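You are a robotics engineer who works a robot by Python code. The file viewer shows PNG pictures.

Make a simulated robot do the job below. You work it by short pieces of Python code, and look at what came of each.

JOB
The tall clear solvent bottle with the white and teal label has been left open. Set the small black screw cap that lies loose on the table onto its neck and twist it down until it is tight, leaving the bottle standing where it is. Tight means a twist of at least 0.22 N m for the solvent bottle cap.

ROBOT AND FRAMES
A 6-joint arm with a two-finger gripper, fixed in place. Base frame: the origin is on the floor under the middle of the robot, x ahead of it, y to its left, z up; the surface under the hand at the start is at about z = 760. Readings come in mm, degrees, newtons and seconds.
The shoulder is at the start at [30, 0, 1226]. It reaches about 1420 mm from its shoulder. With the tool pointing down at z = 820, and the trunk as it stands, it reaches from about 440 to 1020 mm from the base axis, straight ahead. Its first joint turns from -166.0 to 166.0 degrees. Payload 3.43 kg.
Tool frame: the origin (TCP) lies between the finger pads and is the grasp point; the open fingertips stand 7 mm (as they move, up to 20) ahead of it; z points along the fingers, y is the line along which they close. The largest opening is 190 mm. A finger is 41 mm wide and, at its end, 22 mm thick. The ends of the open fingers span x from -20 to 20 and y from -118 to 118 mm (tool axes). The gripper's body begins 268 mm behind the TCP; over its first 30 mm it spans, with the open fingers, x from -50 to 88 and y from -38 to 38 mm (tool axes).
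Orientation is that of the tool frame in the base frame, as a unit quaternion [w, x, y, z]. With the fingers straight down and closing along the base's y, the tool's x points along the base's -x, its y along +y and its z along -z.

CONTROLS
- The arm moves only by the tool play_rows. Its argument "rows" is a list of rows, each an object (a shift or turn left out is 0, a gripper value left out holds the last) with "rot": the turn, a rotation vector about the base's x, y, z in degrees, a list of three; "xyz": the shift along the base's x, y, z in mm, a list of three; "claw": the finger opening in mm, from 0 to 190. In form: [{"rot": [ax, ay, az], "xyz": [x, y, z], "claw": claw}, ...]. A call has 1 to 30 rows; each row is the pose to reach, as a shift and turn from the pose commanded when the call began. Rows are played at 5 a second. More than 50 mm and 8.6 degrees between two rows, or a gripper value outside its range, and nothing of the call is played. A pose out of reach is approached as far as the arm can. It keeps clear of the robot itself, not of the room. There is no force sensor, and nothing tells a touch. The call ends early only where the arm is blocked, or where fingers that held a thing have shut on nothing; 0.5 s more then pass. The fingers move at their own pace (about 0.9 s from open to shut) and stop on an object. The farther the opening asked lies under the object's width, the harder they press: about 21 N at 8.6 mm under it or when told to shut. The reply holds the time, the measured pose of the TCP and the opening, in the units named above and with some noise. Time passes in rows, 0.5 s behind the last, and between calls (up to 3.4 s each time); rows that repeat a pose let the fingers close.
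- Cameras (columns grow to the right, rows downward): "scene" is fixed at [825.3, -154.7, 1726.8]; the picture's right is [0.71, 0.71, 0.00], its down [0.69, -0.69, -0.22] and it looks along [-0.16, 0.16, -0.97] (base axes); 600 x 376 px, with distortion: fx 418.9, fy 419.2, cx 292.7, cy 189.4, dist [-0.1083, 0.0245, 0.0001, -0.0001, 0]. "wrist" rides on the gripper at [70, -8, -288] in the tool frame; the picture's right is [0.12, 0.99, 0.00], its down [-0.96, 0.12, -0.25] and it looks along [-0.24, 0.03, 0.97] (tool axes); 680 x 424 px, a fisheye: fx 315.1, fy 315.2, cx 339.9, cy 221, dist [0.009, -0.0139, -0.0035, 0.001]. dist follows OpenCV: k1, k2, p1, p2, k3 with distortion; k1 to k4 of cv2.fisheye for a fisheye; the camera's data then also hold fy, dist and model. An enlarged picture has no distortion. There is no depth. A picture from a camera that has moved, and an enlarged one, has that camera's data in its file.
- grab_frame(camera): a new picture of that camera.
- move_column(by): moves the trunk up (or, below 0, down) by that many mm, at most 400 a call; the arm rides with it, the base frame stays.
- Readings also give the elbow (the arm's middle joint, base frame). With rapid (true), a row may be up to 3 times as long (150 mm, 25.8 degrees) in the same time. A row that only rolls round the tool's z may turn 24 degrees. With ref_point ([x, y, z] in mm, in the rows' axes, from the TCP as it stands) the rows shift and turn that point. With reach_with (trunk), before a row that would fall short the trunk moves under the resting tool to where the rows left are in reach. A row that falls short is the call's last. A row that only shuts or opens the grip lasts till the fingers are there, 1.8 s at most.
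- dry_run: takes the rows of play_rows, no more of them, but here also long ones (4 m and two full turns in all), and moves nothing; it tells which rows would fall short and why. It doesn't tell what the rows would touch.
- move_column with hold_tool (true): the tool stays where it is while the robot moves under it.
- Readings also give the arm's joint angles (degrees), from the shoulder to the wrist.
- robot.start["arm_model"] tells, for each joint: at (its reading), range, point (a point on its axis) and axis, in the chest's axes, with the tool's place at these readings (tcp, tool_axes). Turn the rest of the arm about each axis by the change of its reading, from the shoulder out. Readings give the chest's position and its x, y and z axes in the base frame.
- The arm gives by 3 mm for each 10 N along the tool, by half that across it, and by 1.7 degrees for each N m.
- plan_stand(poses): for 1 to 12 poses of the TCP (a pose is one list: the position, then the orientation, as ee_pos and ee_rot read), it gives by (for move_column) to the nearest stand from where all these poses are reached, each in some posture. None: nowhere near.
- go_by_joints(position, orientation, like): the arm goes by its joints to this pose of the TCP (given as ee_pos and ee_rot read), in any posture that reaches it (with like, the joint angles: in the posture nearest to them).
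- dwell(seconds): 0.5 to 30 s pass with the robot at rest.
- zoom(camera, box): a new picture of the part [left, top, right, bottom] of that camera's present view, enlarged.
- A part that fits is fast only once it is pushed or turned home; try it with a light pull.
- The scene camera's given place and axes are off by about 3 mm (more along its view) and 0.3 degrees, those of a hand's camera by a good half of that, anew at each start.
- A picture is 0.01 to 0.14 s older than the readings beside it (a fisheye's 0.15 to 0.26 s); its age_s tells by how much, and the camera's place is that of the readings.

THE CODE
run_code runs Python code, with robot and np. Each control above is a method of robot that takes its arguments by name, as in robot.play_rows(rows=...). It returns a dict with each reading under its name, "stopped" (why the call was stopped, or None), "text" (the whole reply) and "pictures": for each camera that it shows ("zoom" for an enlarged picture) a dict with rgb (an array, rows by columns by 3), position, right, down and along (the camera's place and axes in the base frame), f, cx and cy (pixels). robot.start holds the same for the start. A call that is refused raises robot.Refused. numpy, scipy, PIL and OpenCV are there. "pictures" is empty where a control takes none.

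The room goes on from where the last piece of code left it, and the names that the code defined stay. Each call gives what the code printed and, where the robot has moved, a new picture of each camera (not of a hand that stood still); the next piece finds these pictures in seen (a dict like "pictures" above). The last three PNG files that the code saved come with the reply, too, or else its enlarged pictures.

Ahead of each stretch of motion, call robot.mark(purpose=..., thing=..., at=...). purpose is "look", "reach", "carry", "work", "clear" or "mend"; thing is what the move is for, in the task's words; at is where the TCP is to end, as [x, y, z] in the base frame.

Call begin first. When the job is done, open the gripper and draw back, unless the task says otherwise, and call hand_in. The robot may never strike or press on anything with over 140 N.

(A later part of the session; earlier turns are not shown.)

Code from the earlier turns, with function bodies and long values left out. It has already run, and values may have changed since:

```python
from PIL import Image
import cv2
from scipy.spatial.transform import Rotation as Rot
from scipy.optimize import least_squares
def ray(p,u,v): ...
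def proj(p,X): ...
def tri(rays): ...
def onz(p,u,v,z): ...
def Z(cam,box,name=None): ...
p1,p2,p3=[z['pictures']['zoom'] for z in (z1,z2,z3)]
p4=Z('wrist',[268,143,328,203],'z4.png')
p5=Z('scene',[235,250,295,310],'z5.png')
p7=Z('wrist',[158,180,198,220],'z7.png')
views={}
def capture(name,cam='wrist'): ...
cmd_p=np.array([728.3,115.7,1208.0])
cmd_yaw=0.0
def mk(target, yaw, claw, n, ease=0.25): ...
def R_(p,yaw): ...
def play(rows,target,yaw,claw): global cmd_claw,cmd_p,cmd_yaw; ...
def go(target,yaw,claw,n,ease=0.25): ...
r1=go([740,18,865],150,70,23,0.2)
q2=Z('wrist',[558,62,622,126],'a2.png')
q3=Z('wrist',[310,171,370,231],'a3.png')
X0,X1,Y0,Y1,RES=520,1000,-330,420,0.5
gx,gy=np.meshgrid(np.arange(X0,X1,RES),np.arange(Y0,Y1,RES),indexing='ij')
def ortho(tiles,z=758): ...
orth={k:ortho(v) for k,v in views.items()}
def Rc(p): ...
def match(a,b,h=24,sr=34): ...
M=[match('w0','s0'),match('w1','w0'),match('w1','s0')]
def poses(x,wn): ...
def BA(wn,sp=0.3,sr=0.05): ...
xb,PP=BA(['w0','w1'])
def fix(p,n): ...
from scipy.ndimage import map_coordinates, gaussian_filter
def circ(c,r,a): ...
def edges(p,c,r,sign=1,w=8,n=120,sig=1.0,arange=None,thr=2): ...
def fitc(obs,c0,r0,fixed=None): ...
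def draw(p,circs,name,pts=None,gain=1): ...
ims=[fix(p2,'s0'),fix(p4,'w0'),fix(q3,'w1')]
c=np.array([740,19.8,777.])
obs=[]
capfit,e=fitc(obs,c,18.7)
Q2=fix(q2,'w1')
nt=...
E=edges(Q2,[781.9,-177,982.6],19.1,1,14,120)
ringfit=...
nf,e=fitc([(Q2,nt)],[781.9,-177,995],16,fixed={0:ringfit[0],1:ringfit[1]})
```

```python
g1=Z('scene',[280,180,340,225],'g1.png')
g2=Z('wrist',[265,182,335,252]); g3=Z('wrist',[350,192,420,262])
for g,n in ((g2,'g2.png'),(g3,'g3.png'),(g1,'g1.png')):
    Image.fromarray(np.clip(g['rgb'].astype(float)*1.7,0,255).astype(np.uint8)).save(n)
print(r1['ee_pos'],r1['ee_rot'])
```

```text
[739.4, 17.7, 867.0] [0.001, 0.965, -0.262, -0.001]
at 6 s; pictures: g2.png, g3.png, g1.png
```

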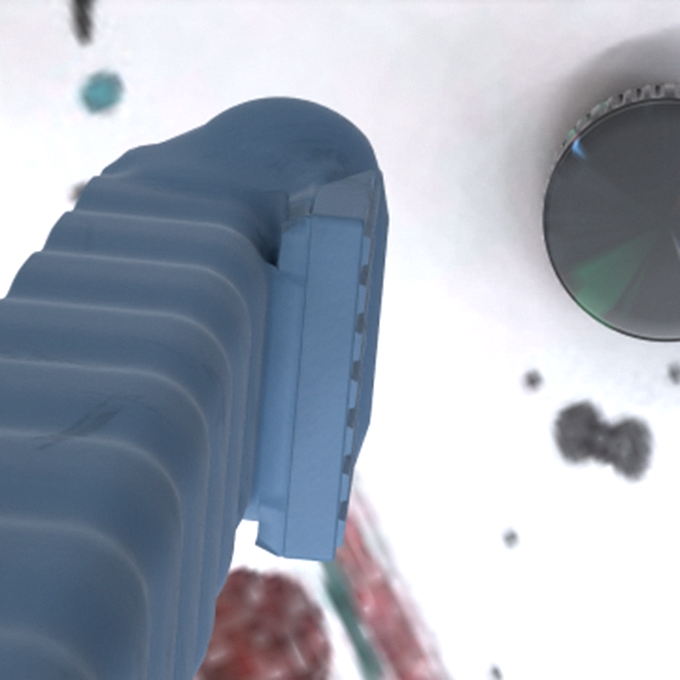

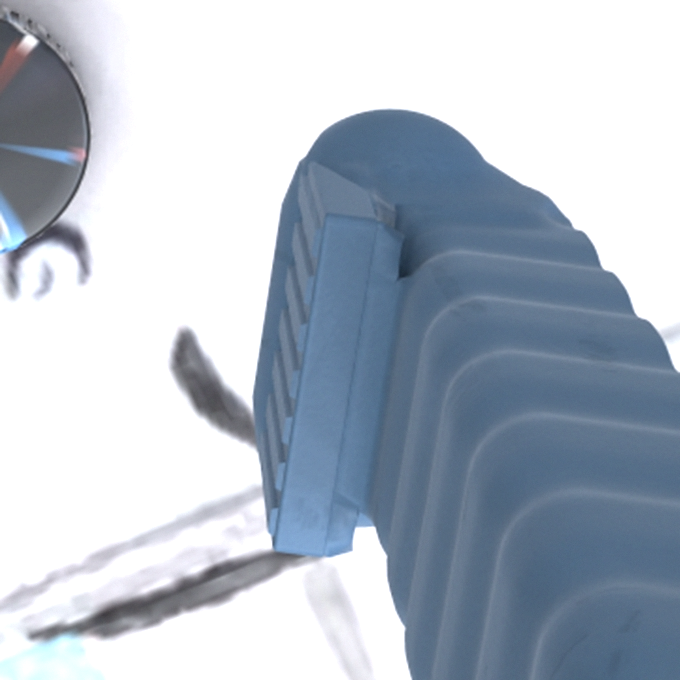

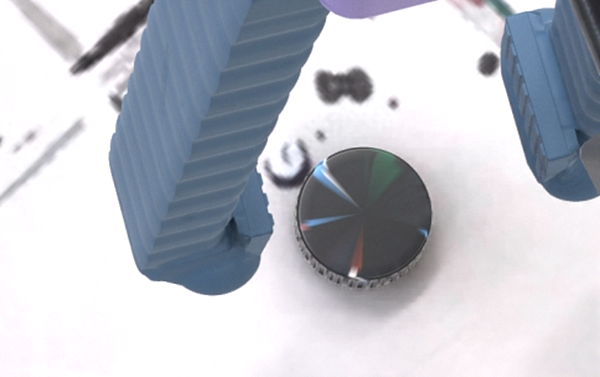

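```python
def Rq(q): return Rot.from_quat([q[1],q[2],q[3],q[0]]).as_matrix()
Rt=Rq(r1['ee_rot']);pt=np.array(r1['ee_pos'])
g4=Z('scene',[322,178,358,206]); Image.fromarray(np.clip(g4['rgb'].astype(float)*1.9,0,255).astype(np.uint8)).resize((1200,754),Image.BICUBIC).save('g4.png')
G1=fix(g1,'s0');G2=fix(g2,'w1');G3=fix(g3,'w1')
for a,b in [((547,160),(363,220)),((541,183),(378,170)),((508,17),(333,560))]:
    X,e=tri([ray(G1,*a),ray(G2,*b)]);print(Rt.T@(X-pt),e)
# symmetric pairs
def tool_ray(p,u,v):
    o,d=ray(p,u,v);return Rt.T@(o-pt),Rt.T@d
for a,b in [((363,220),(328,214)),((378,170),(311,161)),((333,560),(275,550)),((389,212),(283,205)),((371,425),(253,400))]:
    o,d=tool_ray(G2,*a);o2,d2=tool_ray(G3,*b);m=np.array([1,-1,1])
    print(tri([(o,d),(o2*m,d2*m)]))
    for z in (-20,0,20): print('   ',o+d*(z-o[2])/d[2],o2+d2*(z-o2[2])/d2[2])
```

```text
[ 17.631 -36.039 -25.471] [np.float64(0.1303963803345474), np.float64(0.13039638033464426)]
[ 18.336 -37.441   0.876] [np.float64(0.013277800974017793), np.float64(0.013277800973999672)]
[-18.216 -35.536 -30.965] [np.float64(0.2820028694402189), np.float64(0.2820028694403328)]
(array([ 13.666, -38.012,  -5.172]), [np.float64(0.09060578492510067), np.float64(0.09060578492509323)])
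    [ 16.624 -36.527 -20.   ] [ 16.799  35.496 -20.   ]
    [ 12.51  -38.534   0.   ] [12.698 38.885  0.   ]
    [  8.395 -40.542  20.   ] [ 8.597 42.273 20.   ]
(array([ 14.552, -39.451,  21.819]), [np.float64(0.072244359710961), np.float64(0.07224435971094746)])
    [ 22.207 -35.428 -20.   ] [ 22.334  32.788 -20.   ]
    [ 18.511 -37.353   0.   ] [18.648 35.974  0.   ]
    [ 14.815 -39.278  20.   ] [14.961 39.159 20.   ]
(array([-25.968, -37.546,  -8.316]), [np.float64(0.02559648477847486), np.float64(0.02559648477849646)])
    [-21.905 -36.381 -20.   ] [-21.853  35.562 -20.   ]
    [-28.906 -38.377   0.   ] [-28.85   38.955   0.   ]
    [-35.907 -40.373  20.   ] [-35.847  42.349  20.   ]
(array([  6.473, -38.764,  34.542]), [np.float64(0.36895690813538357), np.float64(0.3689569081353989)])
    [ 17.824 -33.845 -20.   ] [ 17.199  30.534 -20.   ]
    [ 13.799 -35.651   0.   ] [13.128 33.55   0.   ]
    [  9.775 -37.458  20.   ] [ 9.057 36.567 20.   ]
(array([-19.183, -37.831,  27.784]), [np.float64(0.6093940130239923), np.float64(0.6093940130239796)])
    [ -5.946 -33.611 -20.   ] [ -4.873  30.555 -20.   ]
    [-11.752 -35.399   0.   ] [-10.598  33.574   0.   ]
    [-17.557 -37.188  20.   ] [-16.323  36.592  20.   ]
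at 6 s; pictures: g4.png
```

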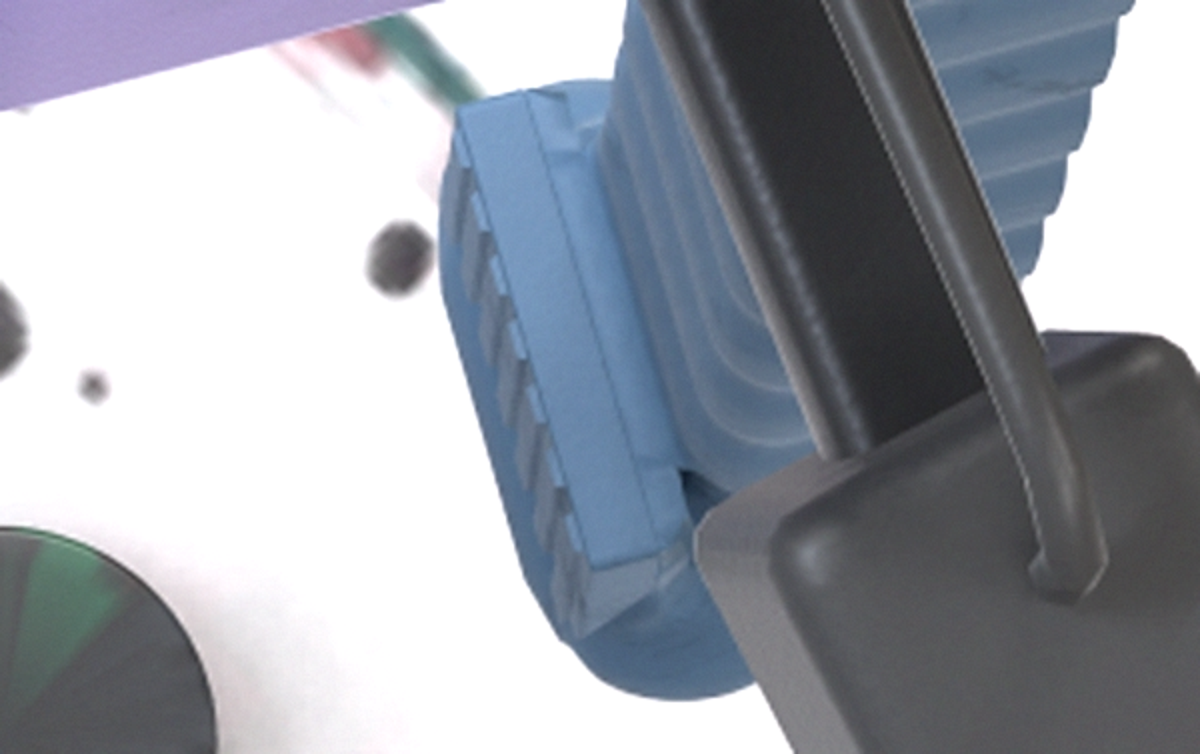

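```python
G4=fix(g4,'s0')
for a,b in [((590,570),(363,220)),((580,638),(378,170)),((457,110),(333,560)),((525,578),(389,212)),((441,285),(371,425)),((655,558),(311,214)),((526,92),(283,557))]:
    X,e=tri([ray(G4,(a[0]-.5)/2,(a[1]-.5)/2),ray(G2,*b)]);print(Rt.T@(X-pt),e)
# line-line: planes of the inner silhouette
def plane(p,a,b):
    o,d=tool_ray(p,*a);_,d2=tool_ray(p,*b);n=np.cross(d,d2);n/=np.linalg.norm(n);return n,n@o
A=plane(G4,(524.5/2,577.5/2),(447/2,315/2));B=plane(G2,(389,212),(371,425));C=plane(G3,(283,205),(253,400))
print(np.linalg.solve([A[0],B[0],[1,0,0]],[A[1],B[1],0]))
for z in (0,5,10,15,20): print(z,(B[1]-B[0][2]*z)/B[0][1],(C[1]-C[0][2]*z)/C[0][1])
```

```text
[ 18.447 -35.639 -29.088] [np.float64(0.051631443069342434), np.float64(0.05163144306940597)]
[ 20.669 -36.197 -12.459] [np.float64(0.14788539043456417), np.float64(0.14788539043463791)]
[-18.393 -35.451 -30.181] [np.float64(0.09749618178222108), np.float64(0.0974961817822173)]
[ 11.923 -36.482   7.352] [np.float64(0.42048354530326176), np.float64(0.4204835453033542)]
[-11.175 -35.214  -1.954] [np.float64(0.013950262730063464), np.float64(0.013950262730136213)]
[ 18.286 -41.105 -27.362] [np.float64(0.19174679300945383), np.float64(0.19174679300930433)]
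[-18.001 -40.56  -32.184] [np.float64(0.12996200920926024), np.float64(0.12996200920927756)]
[  0.    -35.677   1.749]
0 -35.51534245874615 33.56332428313047
5 -35.97686717915871 34.3164949007626
10 -36.43839189957127 35.069665518394736
15 -36.89991661998384 35.822836136026865
20 -37.361441340396404 36.576006753659
at 6 s; pictures: none, as the robot has not moved
```

```python
robot.mark(purpose='reach',thing='small black screw cap',at=[740,19.8,786.5])
r2=go([740.3,19.7,785.2],150,52,7,0.4)
t=capture('w2'); print(t[0]['position'])
h1=Z('wrist',[290,165,390,265],'h1.png'); h2=Z('scene',[290,183,346,225],'h2.png')
```

```text
clock: 8.2
ee_pos: [740.5, 20.3, 787.4]
ee_rot: [-0.002, 0.966, -0.258, -0.001]
opening: 51.5
joint angles: [-1.5, 49.7, 0.0, 101.8, 0.3, 28.5, -148.8]
elbow: [492.9, 10.1, 1560.0]
joints allow a turn about the tool's z of: [320.0, -20.0]
trunk travel left (down, up): [-203.0, 237.0]
chest position: [2.0, 0.8, 1224.4]
chest axes: [[1.0, 0.0, -0.001], [0.0, 1.0, 0.0], [0.001, 0.0, 1.0]]
stopped None
[ 804.7   -9.  1074.8]
at 8 s; pictures: scene, wrist, h1.png, h2.png
```

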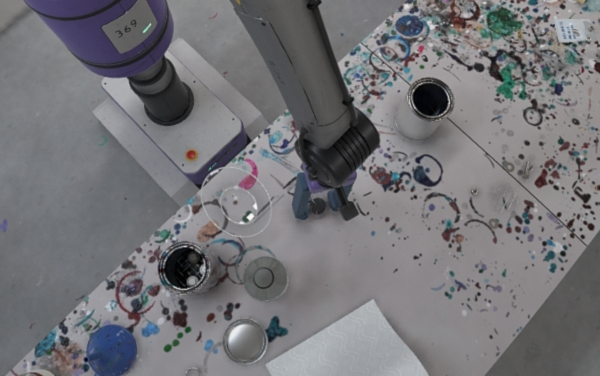

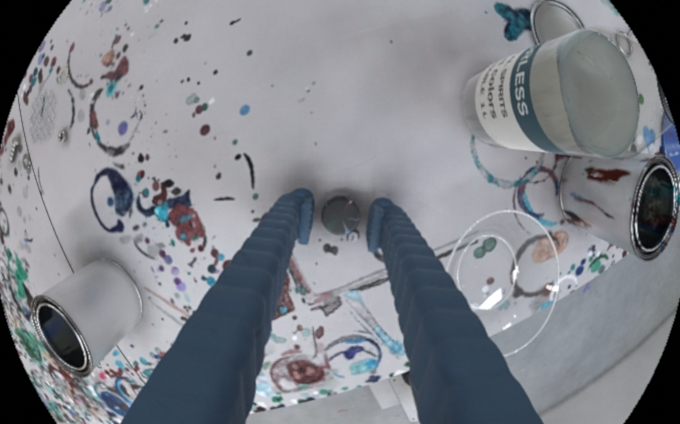

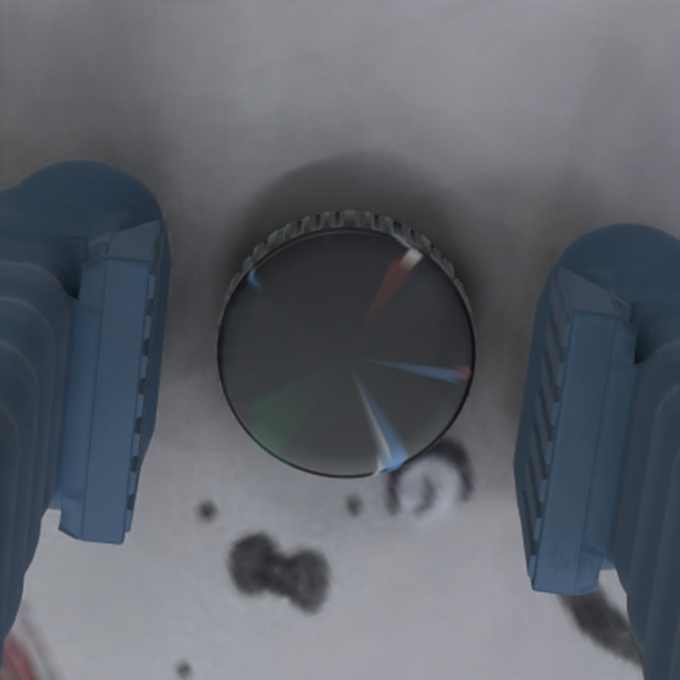

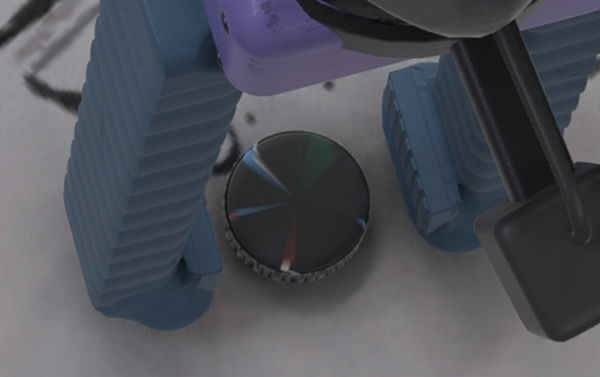

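```python
orth['w2']=ortho(views['w2'])
M+=[match('w2','w0'),match('w2','w1')]
xb,PP=BA(['w0','w1','w2'],sp=0.4,sr=0.1)
# nominal camera in tool frame
Rct=np.mean([Rq(r['ee_rot']).T@Rc(views[n][0]) for r,n in ((robot.start,'w0'),(r1,'w1'),(r2,'w2'))],0);u,_,vt=np.linalg.svd(Rct);Rct=u@vt
print(Rct.T)
for r,n in ((robot.start,'w0'),(r1,'w1'),(r2,'w2')):
    print(Rq(r['ee_rot']).T@(views[n][0]['position']-np.array(r['ee_pos'])), r['pictures'].keys())
def toolcam(p):
    q=dict(p);R=Rct@Rot.from_rotvec(np.radians(xb[3:6])).as_matrix();q['position']=np.array([70,-8,-288.])+Rct@xb[:3];q['right'],q['down'],q['along']=R.T;return q
H1=toolcam(h1)
print(onz(H1,346.5,354,8.5))
c=onz(H1,346.5,354,8.5)
E=edges(H1,c,18.7,1,6,100,1.0,(75,285))
print(fitc([(H1,E)],c,18.66,fixed={3:18.66}))
ims=[fix(p2,'s0'),fix(p4,'w0'),fix(q3,'w1'),fix(h1,'w2')]
c=capfit[:3];obs=[]
for p in ims:
    az=np.degrees(np.arctan2(*(c-p['position'])[[1,0]]))
    obs.append((p,edges(p,c,18.7,1,8,80,1.0,(az-95,az+95))))
capfit,e=fitc(obs,c,18.7);print('cap top',capfit,e)
draw(ims[3],[(capfit[:3],capfit[3],(255,0,0)),([capfit[0],capfit[1],760+xb[12]],capfit[3],(0,255,0))],'b2.png',gain=1.5)
print([proj(H1,[x,y,z]) for x,y,z in [(0,0,20),(12,-25.7,20),(-12,-25.7,20),(12,25.7,20),(-12,25.7,20)]])
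```

```text
w2 w0 248 235
w2 w1 288 267
rms 0.11609736353629495
he [-0.966 -1.235  0.077  0.007 -0.057  0.042] [0.352 0.524 1.638 0.055 0.065 0.146]
sc [ 2.714 -0.906 -1.527  0.147  0.171 -0.037] [0.688 0.588 1.781 0.018 0.04  0.15 ]
table 765.4512314800969 1.812295078755018
[[-0.039 -0.045 -0.439  0.014  0.047 -0.004]
 [ 0.274 -0.186  0.36   0.031 -0.001  0.031]
 [-0.259  0.187  0.059  0.017  0.026 -0.044]]
[[ 0.119  0.993 -0.001]
 [-0.962  0.115 -0.247]
 [-0.245  0.03   0.969]]
[  70.1     -8.076 -287.884] dict_keys(['scene', 'wrist'])
[  70.046   -8.833 -287.221] dict_keys([])
[  69.407   -7.574 -287.583] dict_keys([])
[0.26  0.511 8.5  ]
(array([ 0.459,  0.383,  7.491, 18.66 ]), np.float64(0.026514565748779972))
cap top [739.874  19.86  778.705  18.697] 0.07723837988362448
[array([[342.631, 337.324]]), array([[180.334, 239.177]]), array([[164.488, 394.488]]), array([[523.257, 279.364]]), array([[501.169, 433.198]])]
at 8 s; pictures: b2.png
```

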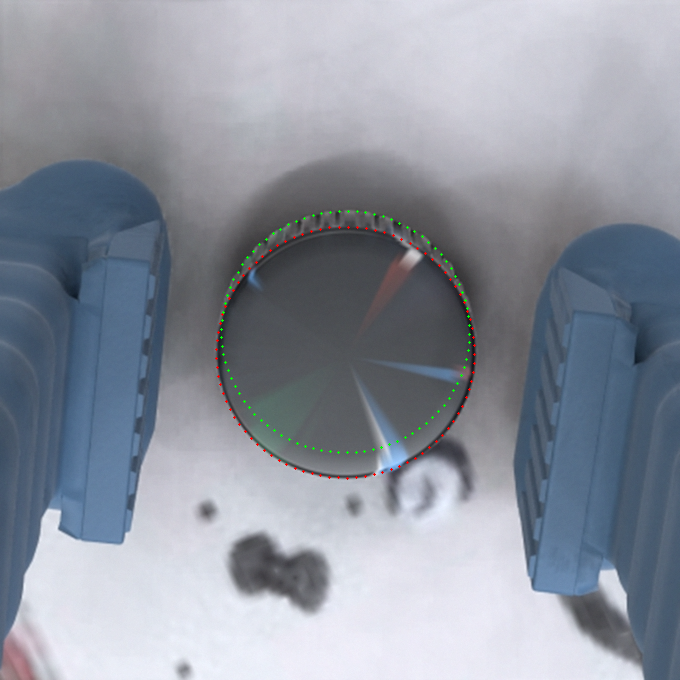

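```python
def crop(p,X,h,name,gain=1.8,size=700):
    u,v=proj(p,X)[0];im=Image.fromarray(np.clip(p['rgb'].astype(float)*gain,0,255).astype(np.uint8))
    im.crop((int(u-h),int(v-h),int(u+h),int(v+h))).resize((size,size),Image.BICUBIC).save(name);return u,v
X=[728,115.7-106,1205]
for i,p in enumerate(views['s0']): print(i,proj(fix(p,'s0'),X))
k1=Z('scene',[290,198,318,226]);k2=Z('scene',[320,188,348,216])
im=np.hstack([k1['rgb'],k2['rgb']]).astype(float);Image.fromarray(np.clip((im-25)*3,0,255).astype(np.uint8)).resize((1800,565),Image.BICUBIC).save('k1.png')
im=np.vstack([views['s0'][3]['rgb'],views['s0'][4]['rgb']]).astype(float);Image.fromarray(np.clip((im-15)*2,0,255).astype(np.uint8)).crop((230,150,480,377)).resize((1000,908),Image.BICUBIC).save('k2.png')
A_=toolcam(dict(Image=None,**{k:v for k,v in p3.items()}))
for uv in [(578,369),(573,560),(586,343),(591,367),(585,480)]:
    o,d=ray(A_,*uv);print(uv,[ (o+d*(x-o[0])/d[0]) for x in (18.4,-18.4,12,-12)])
```

```text
0 [[929.205 301.129]]
1 [[932.048 -67.995]]
2 [[ 917.438 -417.543]]
3 [[375.078 299.644]]
4 [[375.671 -76.171]]
5 [[ 372.828 -436.594]]
6 [[-181.791  301.113]]
7 [[-183.607  -65.01 ]]
8 [[-176.946 -413.92 ]]
(578, 369) [array([ 18.4  , -87.341, -38.997]), array([ -18.4  , -142.026,  134.766]), array([ 12.   , -96.852,  -8.778]), array([ -12.   , -132.515,  104.547])]
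(573, 560) [array([  18.4  ,  -54.849, -141.504]), array([-18.4  , -86.824, -39.384]), array([  12.   ,  -60.41 , -123.744]), array([-12.   , -81.264, -57.144])]
(586, 343) [array([ 18.4  , -94.122, -12.977]), array([ -18.4  , -153.545,  178.973]), array([  12.   , -104.456,   20.406]), array([ -12.  , -143.21,  145.59])]
(591, 367) [array([ 18.4  , -85.943, -35.87 ]), array([ -18.4  , -139.649,  140.079]), array([ 12.   , -95.283,  -5.27 ]), array([ -12.   , -130.309,  109.48 ])]
(585, 480) [array([  18.4  ,  -63.608, -109.711]), array([ -18.4  , -101.704,   14.63 ]), array([ 12.   , -70.233, -88.087]), array([-12.   , -95.079,  -6.995])]
at 8 s; pictures: k1.png, k2.png
```

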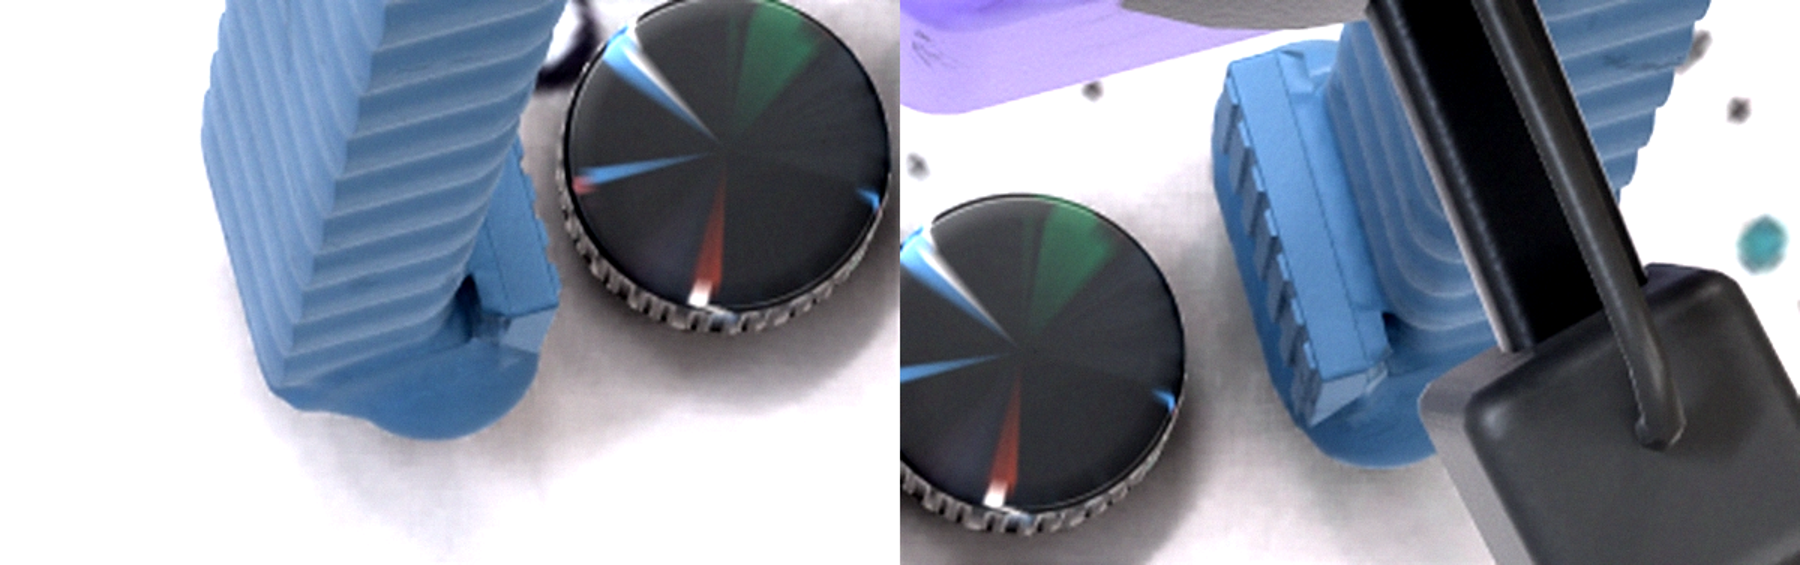

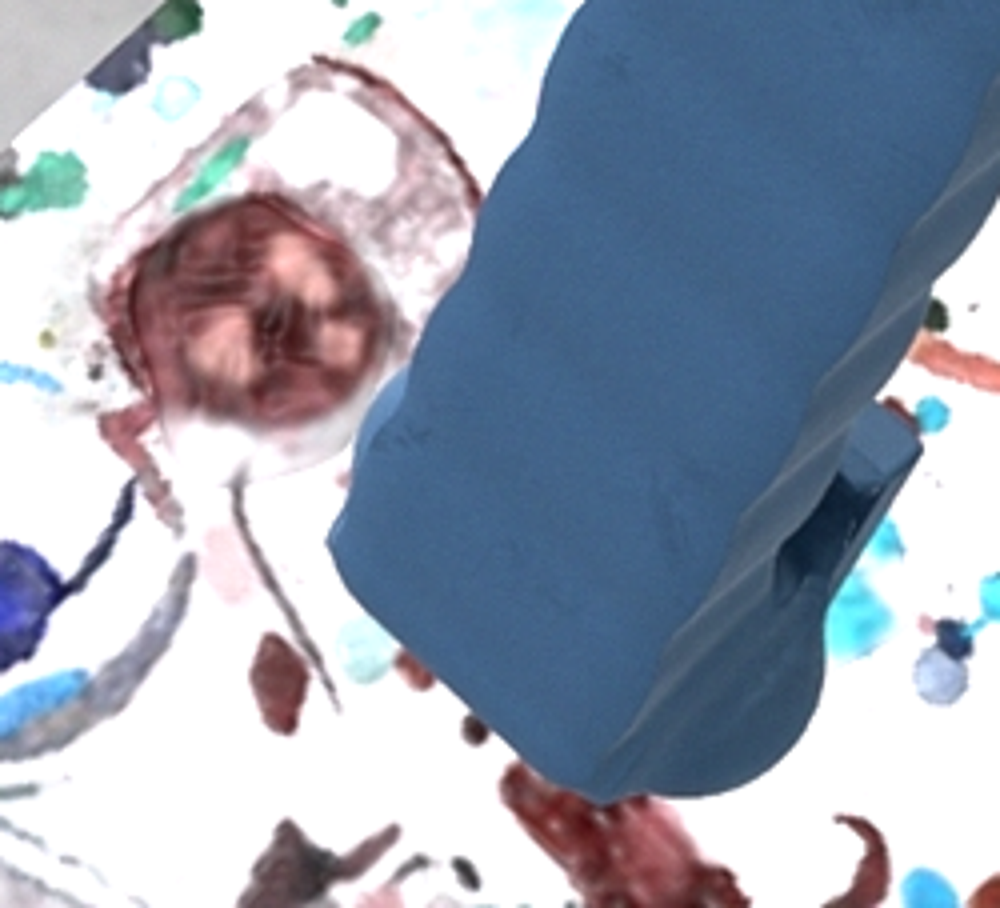

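```python
r3=go([740.3,19.4,783.2],150,46,2,0.5)
h3=Z('wrist',[290,165,390,265],'h1.png')
def capintool(h,z0=6,verbose=True):
    H=toolcam(h);c=np.array([0,0,z0])
    for w in (16,5):
        E=edges(H,c,18.7,1,w,100,1.0,(75,285));x,e=fitc([(H,E)],c,18.66,fixed={3:18.66});c=x[:3]
    if verbose: print('cap in tool',x,e,len(E))
    return x
capintool(h3);print(h3['position'])
```

```text
clock: 8.8
ee_pos: [739.0, 19.0, 784.2]
ee_rot: [-0.002, 0.966, -0.258, -0.001]
opening: 45.7
joint angles: [-1.5, 49.9, 0.0, 101.7, 0.3, 28.4, -148.8]
elbow: [493.6, 11.9, 1558.5]
joints allow a turn about the tool's z of: [320.0, -20.0]
trunk travel left (down, up): [-203.0, 237.0]
chest position: [2.1, 0.9, 1224.4]
chest axes: [[1.0, 0.0, -0.0011], [0.0, 1.0, -0.0001], [0.0011, 0.0001, 1.0]]
stopped None
cap in tool [ 0.493 -0.035  6.331 18.66 ] 0.022815791601722424 91
[ 804.8   -8.7 1071.7]
at 9 s; pictures: scene, wrist, h1.png
```

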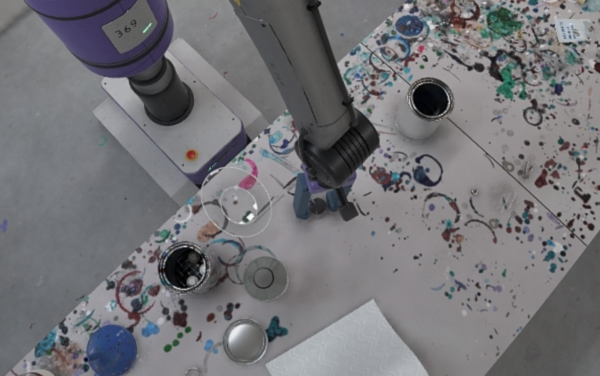

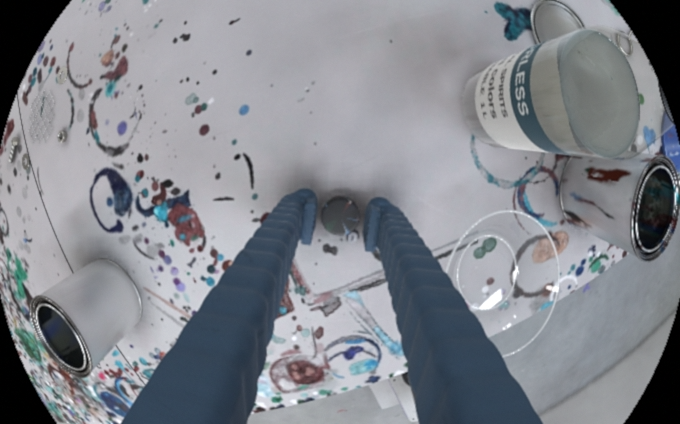

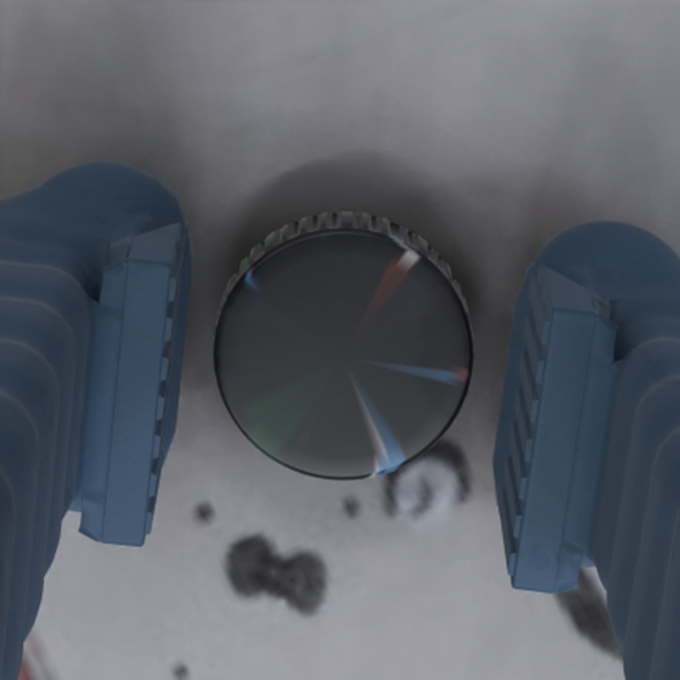

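```python
t=capture('w3'); orth['w3']=ortho(t)
m=match('w3','w2');m0=match('w3','w0')
def locate(n,ms):
    p=views[n][0];R0=Rc(p)@Rot.from_rotvec(np.radians(xb[3:6])).as_matrix();o0=np.array(p['position'])+Rc(p)@xb[:3];z=760+xb[12]
    def res(x):
        R=Rot.from_rotvec(np.radians(x[3:])).as_matrix()@R0;o=o0+x[:3];r=[]
        for a,b,ca,cb in ms:
            da=ca@R.T;db=cb@PP[b][0].T
            r.append(((o+da*((z-o[2])/da[:,2:3]))-(PP[b][1]+db*((z-PP[b][1][2])/db[:,2:3])))[:,:2].ravel())
        return np.concatenate(r)
    s=least_squares(res,np.zeros(6),loss='soft_l1',f_scale=0.1);x=s.x
    PP[n]=(Rot.from_rotvec(np.radians(x[3:])).as_matrix()@R0,o0+x[:3]);print('loc',x,np.std(s.fun))
def toolpose(n):
    R,o=PP[n];Rt=R@(Rct@Rot.from_rotvec(np.radians(xb[3:6])).as_matrix()).T;pt=o-Rt@(np.array([70,-8,-288.])+Rct@xb[:3]);return Rt,pt
def showpose(n):
    Rt,pt=toolpose(n);print(n,'tcp',pt,'tilt deg',np.degrees(Rt[:2,2]),'yaw',np.degrees(np.arctan2(-Rt[0,1],Rt[1,1])))
locate('w3',[m])
for n in ('w0','w1','w2','w3'): showpose(n)
Image.fromarray(h3['rgb']).save('h1.png')
```

```text
w3 w2 397 352
w3 w0 244 236
loc [-0.347 -0.477  2.231 -0.002 -0.026 -0.043] 0.07453512724798246
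w0 tcp [ 728.144  115.936 1207.451] tilt deg [-0.005 -0.032] yaw -0.04944360470689103
w1 tcp [740.091  18.772 866.644] tilt deg [-0.141  0.05 ] yaw 149.70300027562007
w2 tcp [739.769  20.249 786.97 ] tilt deg [-0.006  0.207] yaw 150.04252109012248
w3 tcp [739.609  19.873 786.077] tilt deg [-0.039  0.206] yaw 150.05097328286234
at 9 s; pictures: h1.png
```

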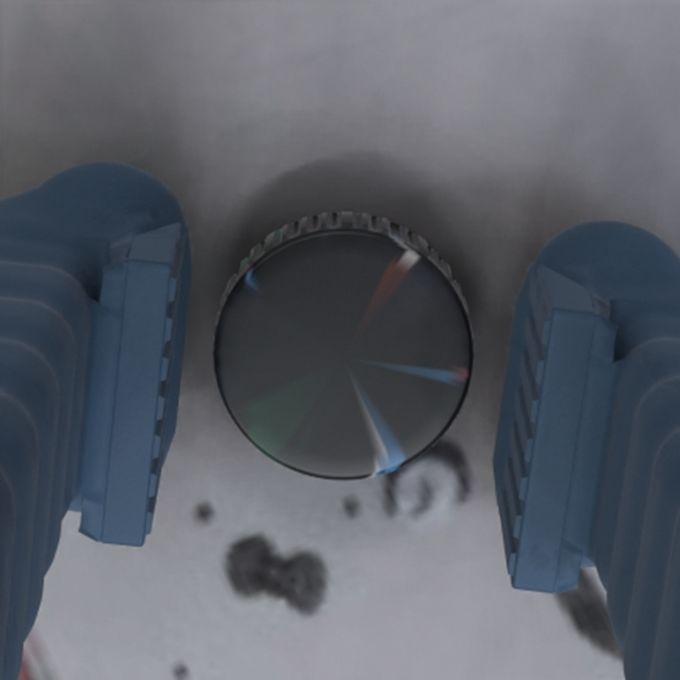

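```python
robot.mark(purpose='reach',thing='small black screw cap',at=[740,19.8,786])
r4=play([dict(claw=24)],cmd_p,cmd_yaw,24)
h4=Z('wrist',[290,165,390,265],'h1.png');capintool(h4)
t=capture('w4'); orth['w4']=ortho(t);locate('w4',[match('w4','w2')]);showpose('w4')
k=Z('scene',[290,183,346,225]);Image.fromarray(np.clip((k['rgb']-25.)*2.5,0,255).astype(np.uint8)).resize((1200,754),Image.BICUBIC).save('h2.png')
```

```text
clock: 9.6
ee_pos: [740.8, 20.4, 791.2]
ee_rot: [-0.001, 0.966, -0.258, -0.001]
opening: 25.6
joint angles: [-1.6, 49.4, 0.0, 101.5, 0.0, 29.1, -148.5]
elbow: [492.3, 13.6, 1562.4]
joints allow a turn about the tool's z of: [320.0, -20.0]
trunk travel left (down, up): [-203.0, 237.0]
chest position: [-0.6, 0.7, 1223.9]
chest axes: [[1.0, 0.0, -0.0001], [0.0, 1.0, 0.0], [0.0001, 0.0, 1.0]]
stopped None
cap in tool [ 4.021  0.072  0.2   18.66 ] 0.08712908651641982 62
w4 w2 354 301
loc [-0.438 -0.015  0.22  -0.034 -0.035 -0.061] 0.11315803518319796
w4 tcp [739.847  20.316 791.786] tilt deg [-0.013  0.104] yaw 150.05806005097995
at 10 s; pictures: scene, wrist, h1.png, h2.png
```

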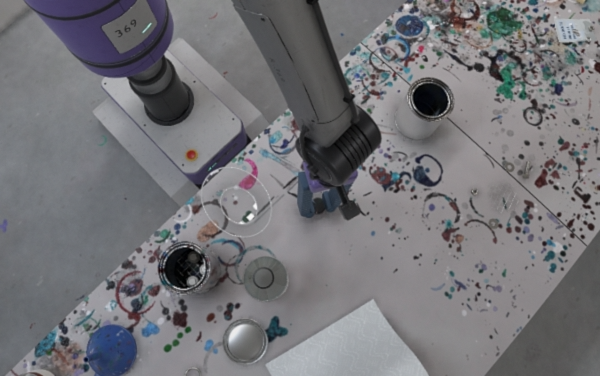

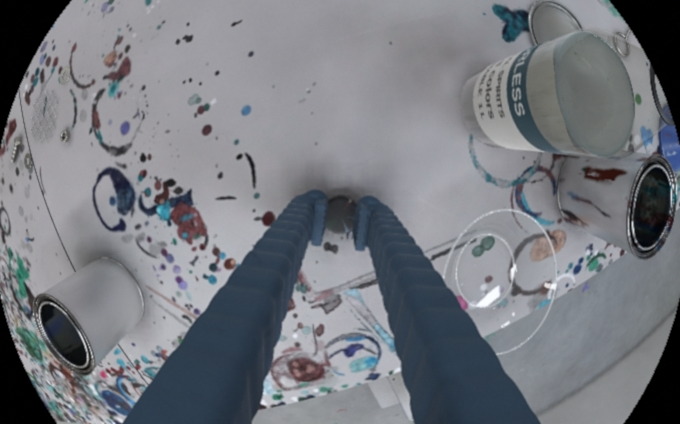

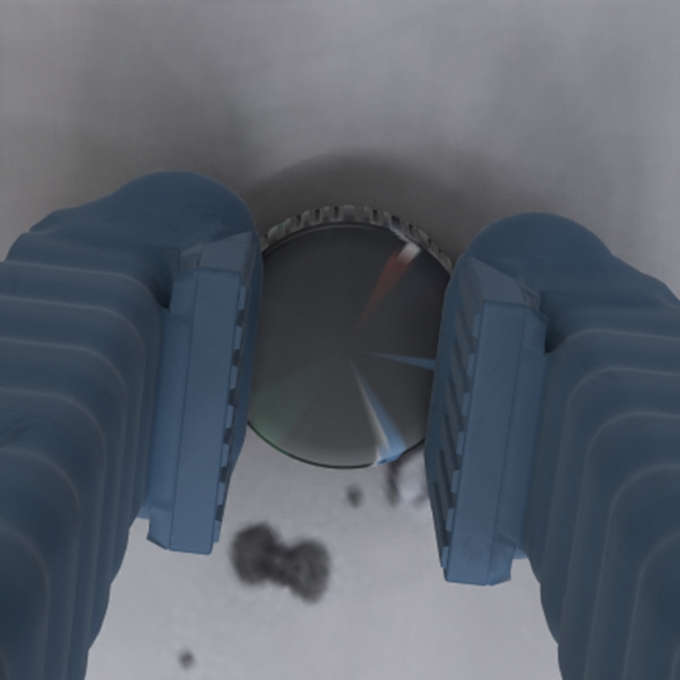

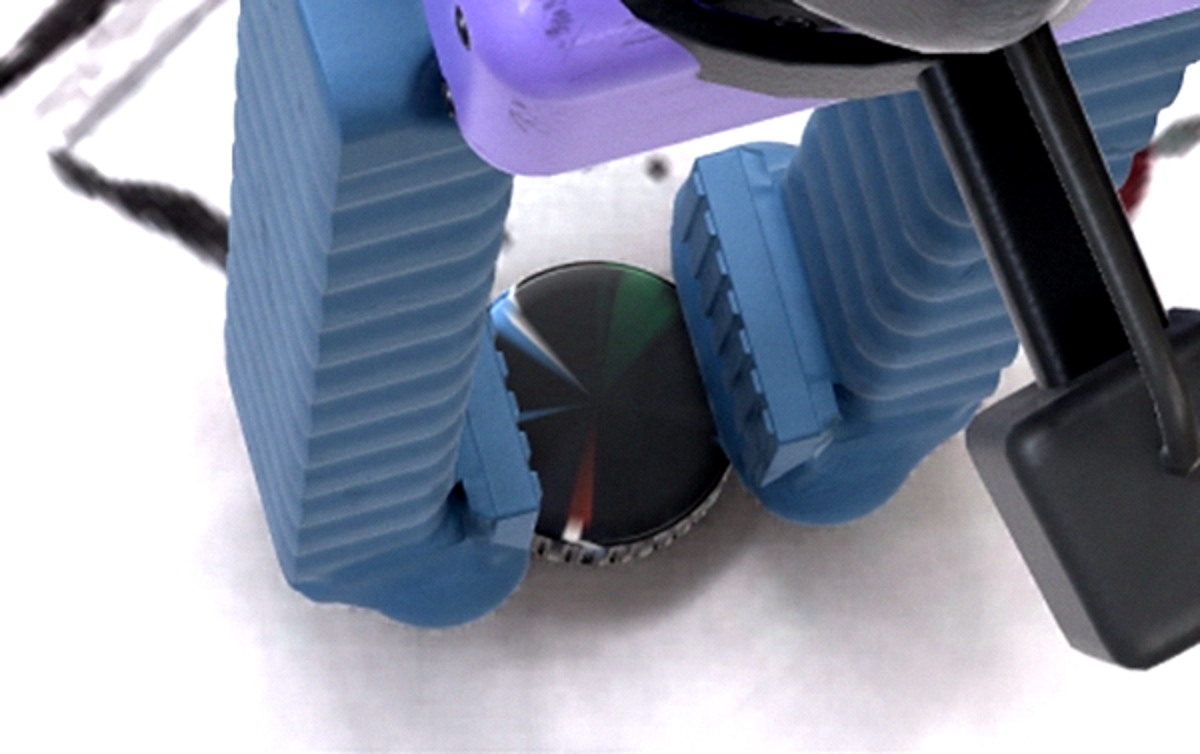

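```python
t=capture('w5'); orth['w5']=ortho(t);locate('w5',[match('w5','w2')]);showpose('w5')
h5=Z('wrist',[290,165,390,265],'h1.png')
H5=toolcam(h5)
# silhouette of the bulge, wrist + scene
Rt5,pt5=toolpose('w5')
def intool(p,Rt,pt):
    q=dict(p);q['position']=Rt.T@(p['position']-pt)
    for k_ in('right','down','along'): q[k_]=Rt.T@p[k_]
    return q
k=Z('scene',[292,190,340,222]);K=intool(fix(k,'s0'),Rt5,pt5)
S0=intool(fix(views['s0'][3],'s0'),*toolpose('w0'))
def bluemask(p):
    a=p['rgb'].astype(float);return gaussian_filter((a[...,2]-a[...,0])/(a[...,2]+a[...,0]+1),0.7)
from skimage import measure
```

```text
w5 w2 361 313
loc [-0.413 -0.028  0.199 -0.031 -0.03  -0.061] 0.09455302133598428
w5 tcp [739.849  20.32  791.771] tilt deg [-0.017  0.107] yaw 150.05799219758674
Traceback (most recent call last):
  File "code20", line 14, in <module>
    from skimage import measure
ModuleNotFoundError: No module named 'skimage'
at 10 s; pictures: h1.png
```

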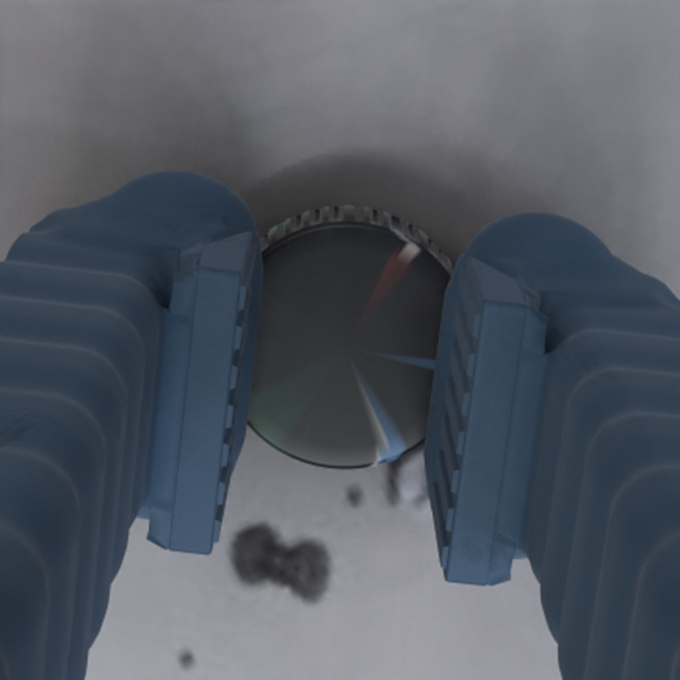

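```python
for uv in [(330,542),(345,580),(368,608),(555,778),(580,792),(607,800),(355,460)]:
    o,d=ray(S0,230+uv[0]/4-.375,150+uv[1]/4-.375)
    print(uv,[o+d*(y-o[1])/d[1] for y in (-118,)],o+d*(7-o[2])/d[2])
def sphfit(rays,x0):
    s=least_squares(lambda x:[np.linalg.norm(np.cross(x[:3]-o,d))-x[3] for o,d in rays],x0);return s.x,np.std(s.fun)
def outline(p,c,r,a0,a1,n=30,w=14):
    g=bluemask(p);out=[];t=np.arange(-w,w,0.2)
    for a in np.radians(np.linspace(a0,a1,n)):
        m=np.array([np.cos(a),-np.sin(a)]);q=np.array(c)+r*m
        pr=map_coordinates(g,[q[1]+t*m[1],q[0]+t*m[0]],order=1);i=np.convolve(np.gradient(pr),np.ones(7),'same').argmin();out.append(q+t[i]*m)
    return np.array(out)
Image.fromarray(np.clip((k['rgb']-25.)*2.5,0,255).astype(np.uint8)).save('k.png')
EL=outline(H5,(175,250),78,25,125);ER=outline(H5,(537,290),78,45,150)
for E in (EL,ER):
    for z in (0,4,8):
        rays=[ray(H5,*e) for e in E]
        s=least_squares(lambda x:[np.linalg.norm(np.cross(np.array([x[0],x[1],z])-o,d))-x[2] for o,d in rays],[14,-23 if E is EL else 23,11]);print(z,s.x,np.std(s.fun))
```

```text
(330, 542) [array([  21.397, -118.   ,    5.556])] [  21.727 -117.587    7.   ]
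(345, 580) [array([  19.066, -118.   ,   11.527])] [  18.063 -119.28     7.   ]
(368, 608) [array([  15.891, -118.   ,   13.116])] [  14.576 -119.724    7.   ]
(555, 778) [array([  -8.81 , -118.   ,   11.423])] [  -9.559 -119.251    7.   ]
(580, 792) [array([ -11.834, -118.   ,    9.021])] [ -12.166 -118.574    7.   ]
(607, 800) [array([ -14.861, -118.   ,    4.707])] [ -14.494 -117.343    7.   ]
(355, 460) [array([  19.58 , -118.   ,  -19.473])] [  25.834 -110.052    7.   ]
0 [ 12.686 -25.087  12.611] 0.062401300345174916
4 [ 11.874 -25.309  12.786] 0.06326913365496588
8 [ 11.063 -25.532  12.962] 0.06413696696475933
0 [13.448 25.296 11.967] 0.10065759546105774
4 [12.647 25.774 12.133] 0.10205747036335656
8 [11.846 26.253 12.3  ] 0.10345734526567792
at 10 s; pictures: k.png
```

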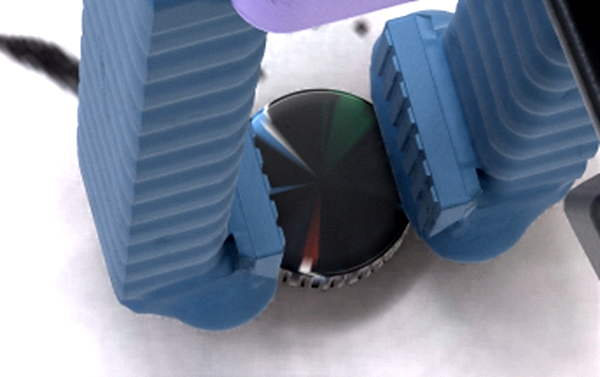

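```python
robot.mark(purpose='mend',thing='small black screw cap',at=[740,19.8,782.5])
tg=cmd_p+[0,0,-2.5]
r6=play([dict(claw=36),dict(xyz=[0,0,-1],claw=44),dict(xyz=[0,0,-2],claw=44),dict(xyz=[0,0,-2.5],claw=44),dict(xyz=[0,0,-2.5],claw=44)],tg,cmd_yaw,44)
h6=Z('wrist',[290,165,390,265],'h1.png');capintool(h6)
t=capture('w6'); orth['w6']=ortho(t);locate('w6',[match('w6','w2')]);showpose('w6')
```

```text
clock: 11.4
ee_pos: [740.1, 20.5, 784.1]
ee_rot: [-0.002, 0.966, -0.258, -0.002]
opening: 43.7
joint angles: [-1.5, 50.0, 0.0, 101.5, 0.4, 28.6, -149.0]
elbow: [496.2, 9.9, 1556.4]
joints allow a turn about the tool's z of: [320.0, -20.0]
trunk travel left (down, up): [-203.0, 237.0]
chest position: [1.8, 0.3, 1225.2]
chest axes: [[1.0, 0.0, -0.0007], [0.0, 1.0, -0.0001], [0.0007, 0.0001, 1.0]]
stopped None
Traceback (most recent call last):
  File "code22", line 4, in <module>
    h6=Z('wrist',[290,165,390,265],'h1.png');capintool(h6)
                                             ~~~~~~~~~^^^^
  File "code17", line 6, in capintool
    E=edges(H,c,18.7,1,w,100,1.0,(75,285));x,e=fitc([(H,E)],c,18.66,fixed={3:18.66});c=x[:3]
                                               ~~~~^^^^^^^^^^^^^^^^^^^^^^^^^^^^^^^^^
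  File "code10", line 24, in fitc
    s=least_squares(res,np.r_[c0,r0].astype(float),loss='soft_l1',f_scale=0.1)
  File "code10", line 20, in res
    d=np.c_[(E[:,0]-p['cx'])/p['f'],(E[:,1]-p['cy'])/p['f'],np.ones(len(E))]@np.stack([p['right'],p['down'],p['along']])
             ~^^^^^
IndexError: too many indices for array: array is 1-dimensional, but 2 were indexed
at 11 s; pictures: scene, wrist, h1.png
```

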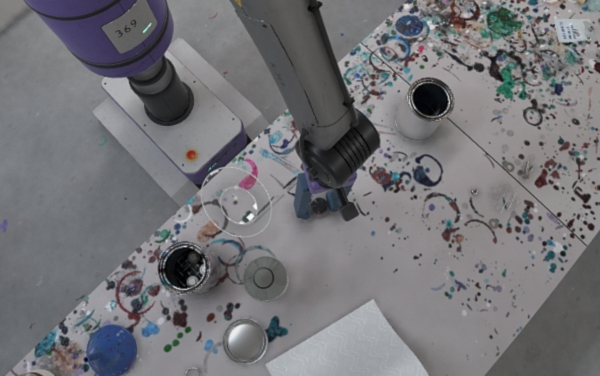

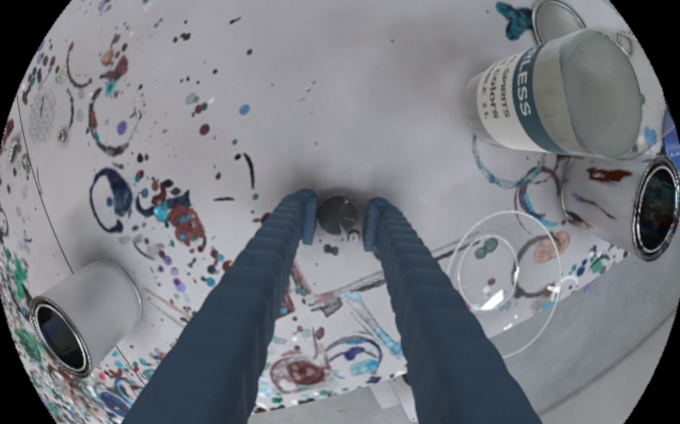

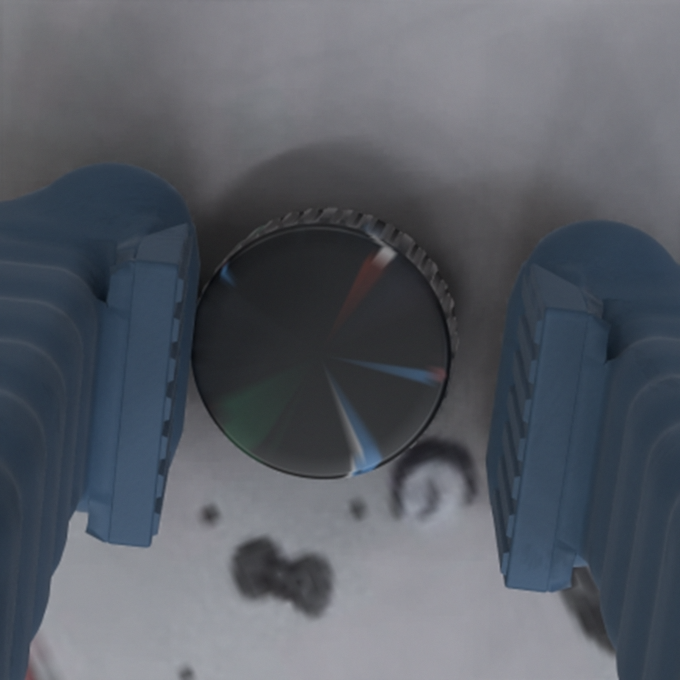

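```python
h6b=Z('wrist',[290,165,390,265]);Image.fromarray(np.clip(h6b['rgb']*1.7,0,255).astype(np.uint8)).save('h1.png');print(h6b['position'],h6['position'])
t=capture('w6'); orth['w6']=ortho(t);locate('w6',[match('w6','w2')]);showpose('w6')
k=Z('scene',[290,183,346,225]);Image.fromarray(np.clip((k['rgb']-25.)*2.5,0,255).astype(np.uint8)).resize((1200,754),Image.BICUBIC).save('h2.png')
```

```text
[ 805.4   -8.6 1070.1] [ 805.4   -8.6 1070.1]
w6 w2 369 307
loc [-0.181  0.28   2.263 -0.083  0.021  0.038] 0.09300359141796175
w6 tcp [739.959  20.845 784.616] tilt deg [-0.12   0.235] yaw 150.07540259886062
at 11 s; pictures: h1.png, h2.png
```

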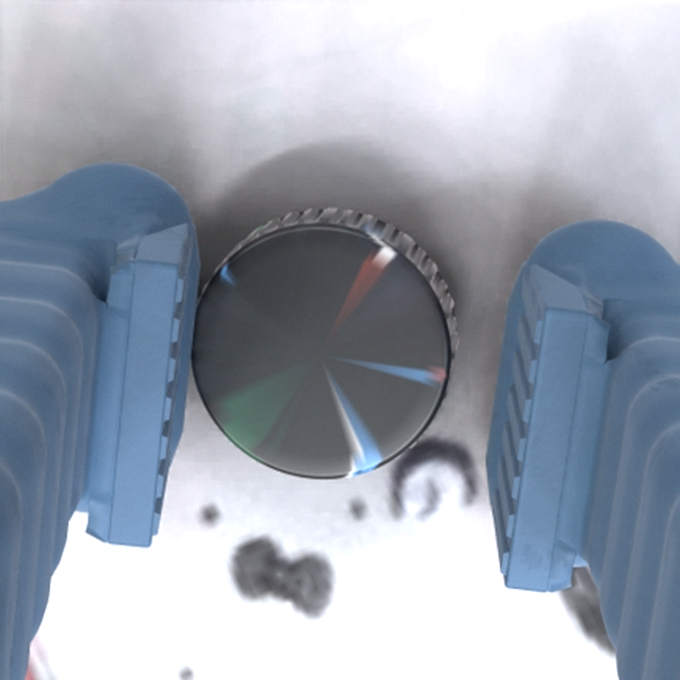

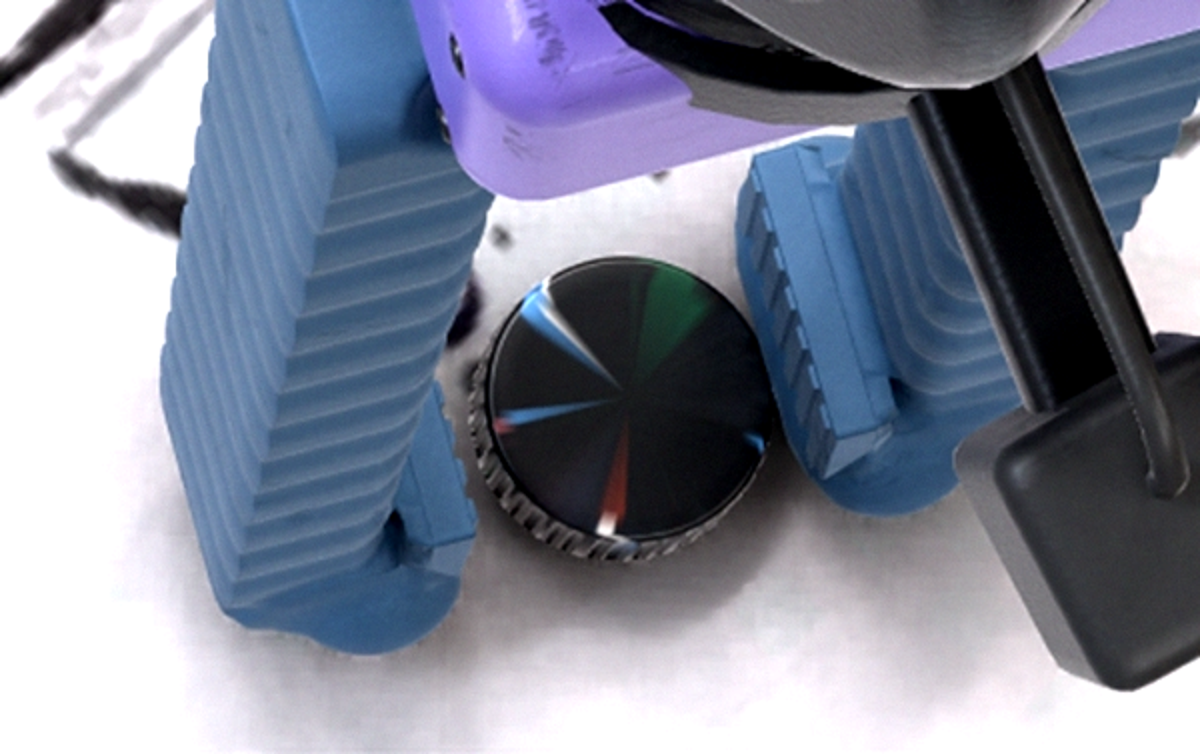

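```python
r=robot.dwell(seconds=0.5);print(r['text'])
def look(n,ref='w2'):
    h=Z('wrist',[290,165,390,265]);Image.fromarray(np.clip(h['rgb']*1.6,0,255).astype(np.uint8)).save('h1.png');print(h['position'],h['age_s'])
    t=capture(n); orth[n]=ortho(t);locate(n,[match(n,ref)]);showpose(n)
    return h
h7=look('w7')
```

```text
clock: 11.9
ee_pos: [740.0, 20.3, 783.6]
ee_rot: [-0.002, 0.966, -0.258, -0.002]
opening: 43.7
joint angles: [-1.5, 50.1, 0.0, 101.5, 0.4, 28.5, -149.0]
elbow: [496.2, 9.9, 1556.4]
trunk travel left (down, up): [-203.0, 237.0]
chest position: [1.9, 0.3, 1225.2]
chest axes: [[1.0, 0.0, -0.0008], [0.0, 1.0, 0.0], [0.0008, 0.0, 1.0]]
[ 806.5   -8.4 1070. ] 0.212
w7 w2 370 305
loc [-1.177 -0.524  1.7    0.031  0.043 -0.01 ] 0.10208677351643927
w7 tcp [739.903  20.414 784.008] tilt deg [-0.15   0.274] yaw 150.0967889612545
at 12 s; pictures: scene, wrist, h1.png
```

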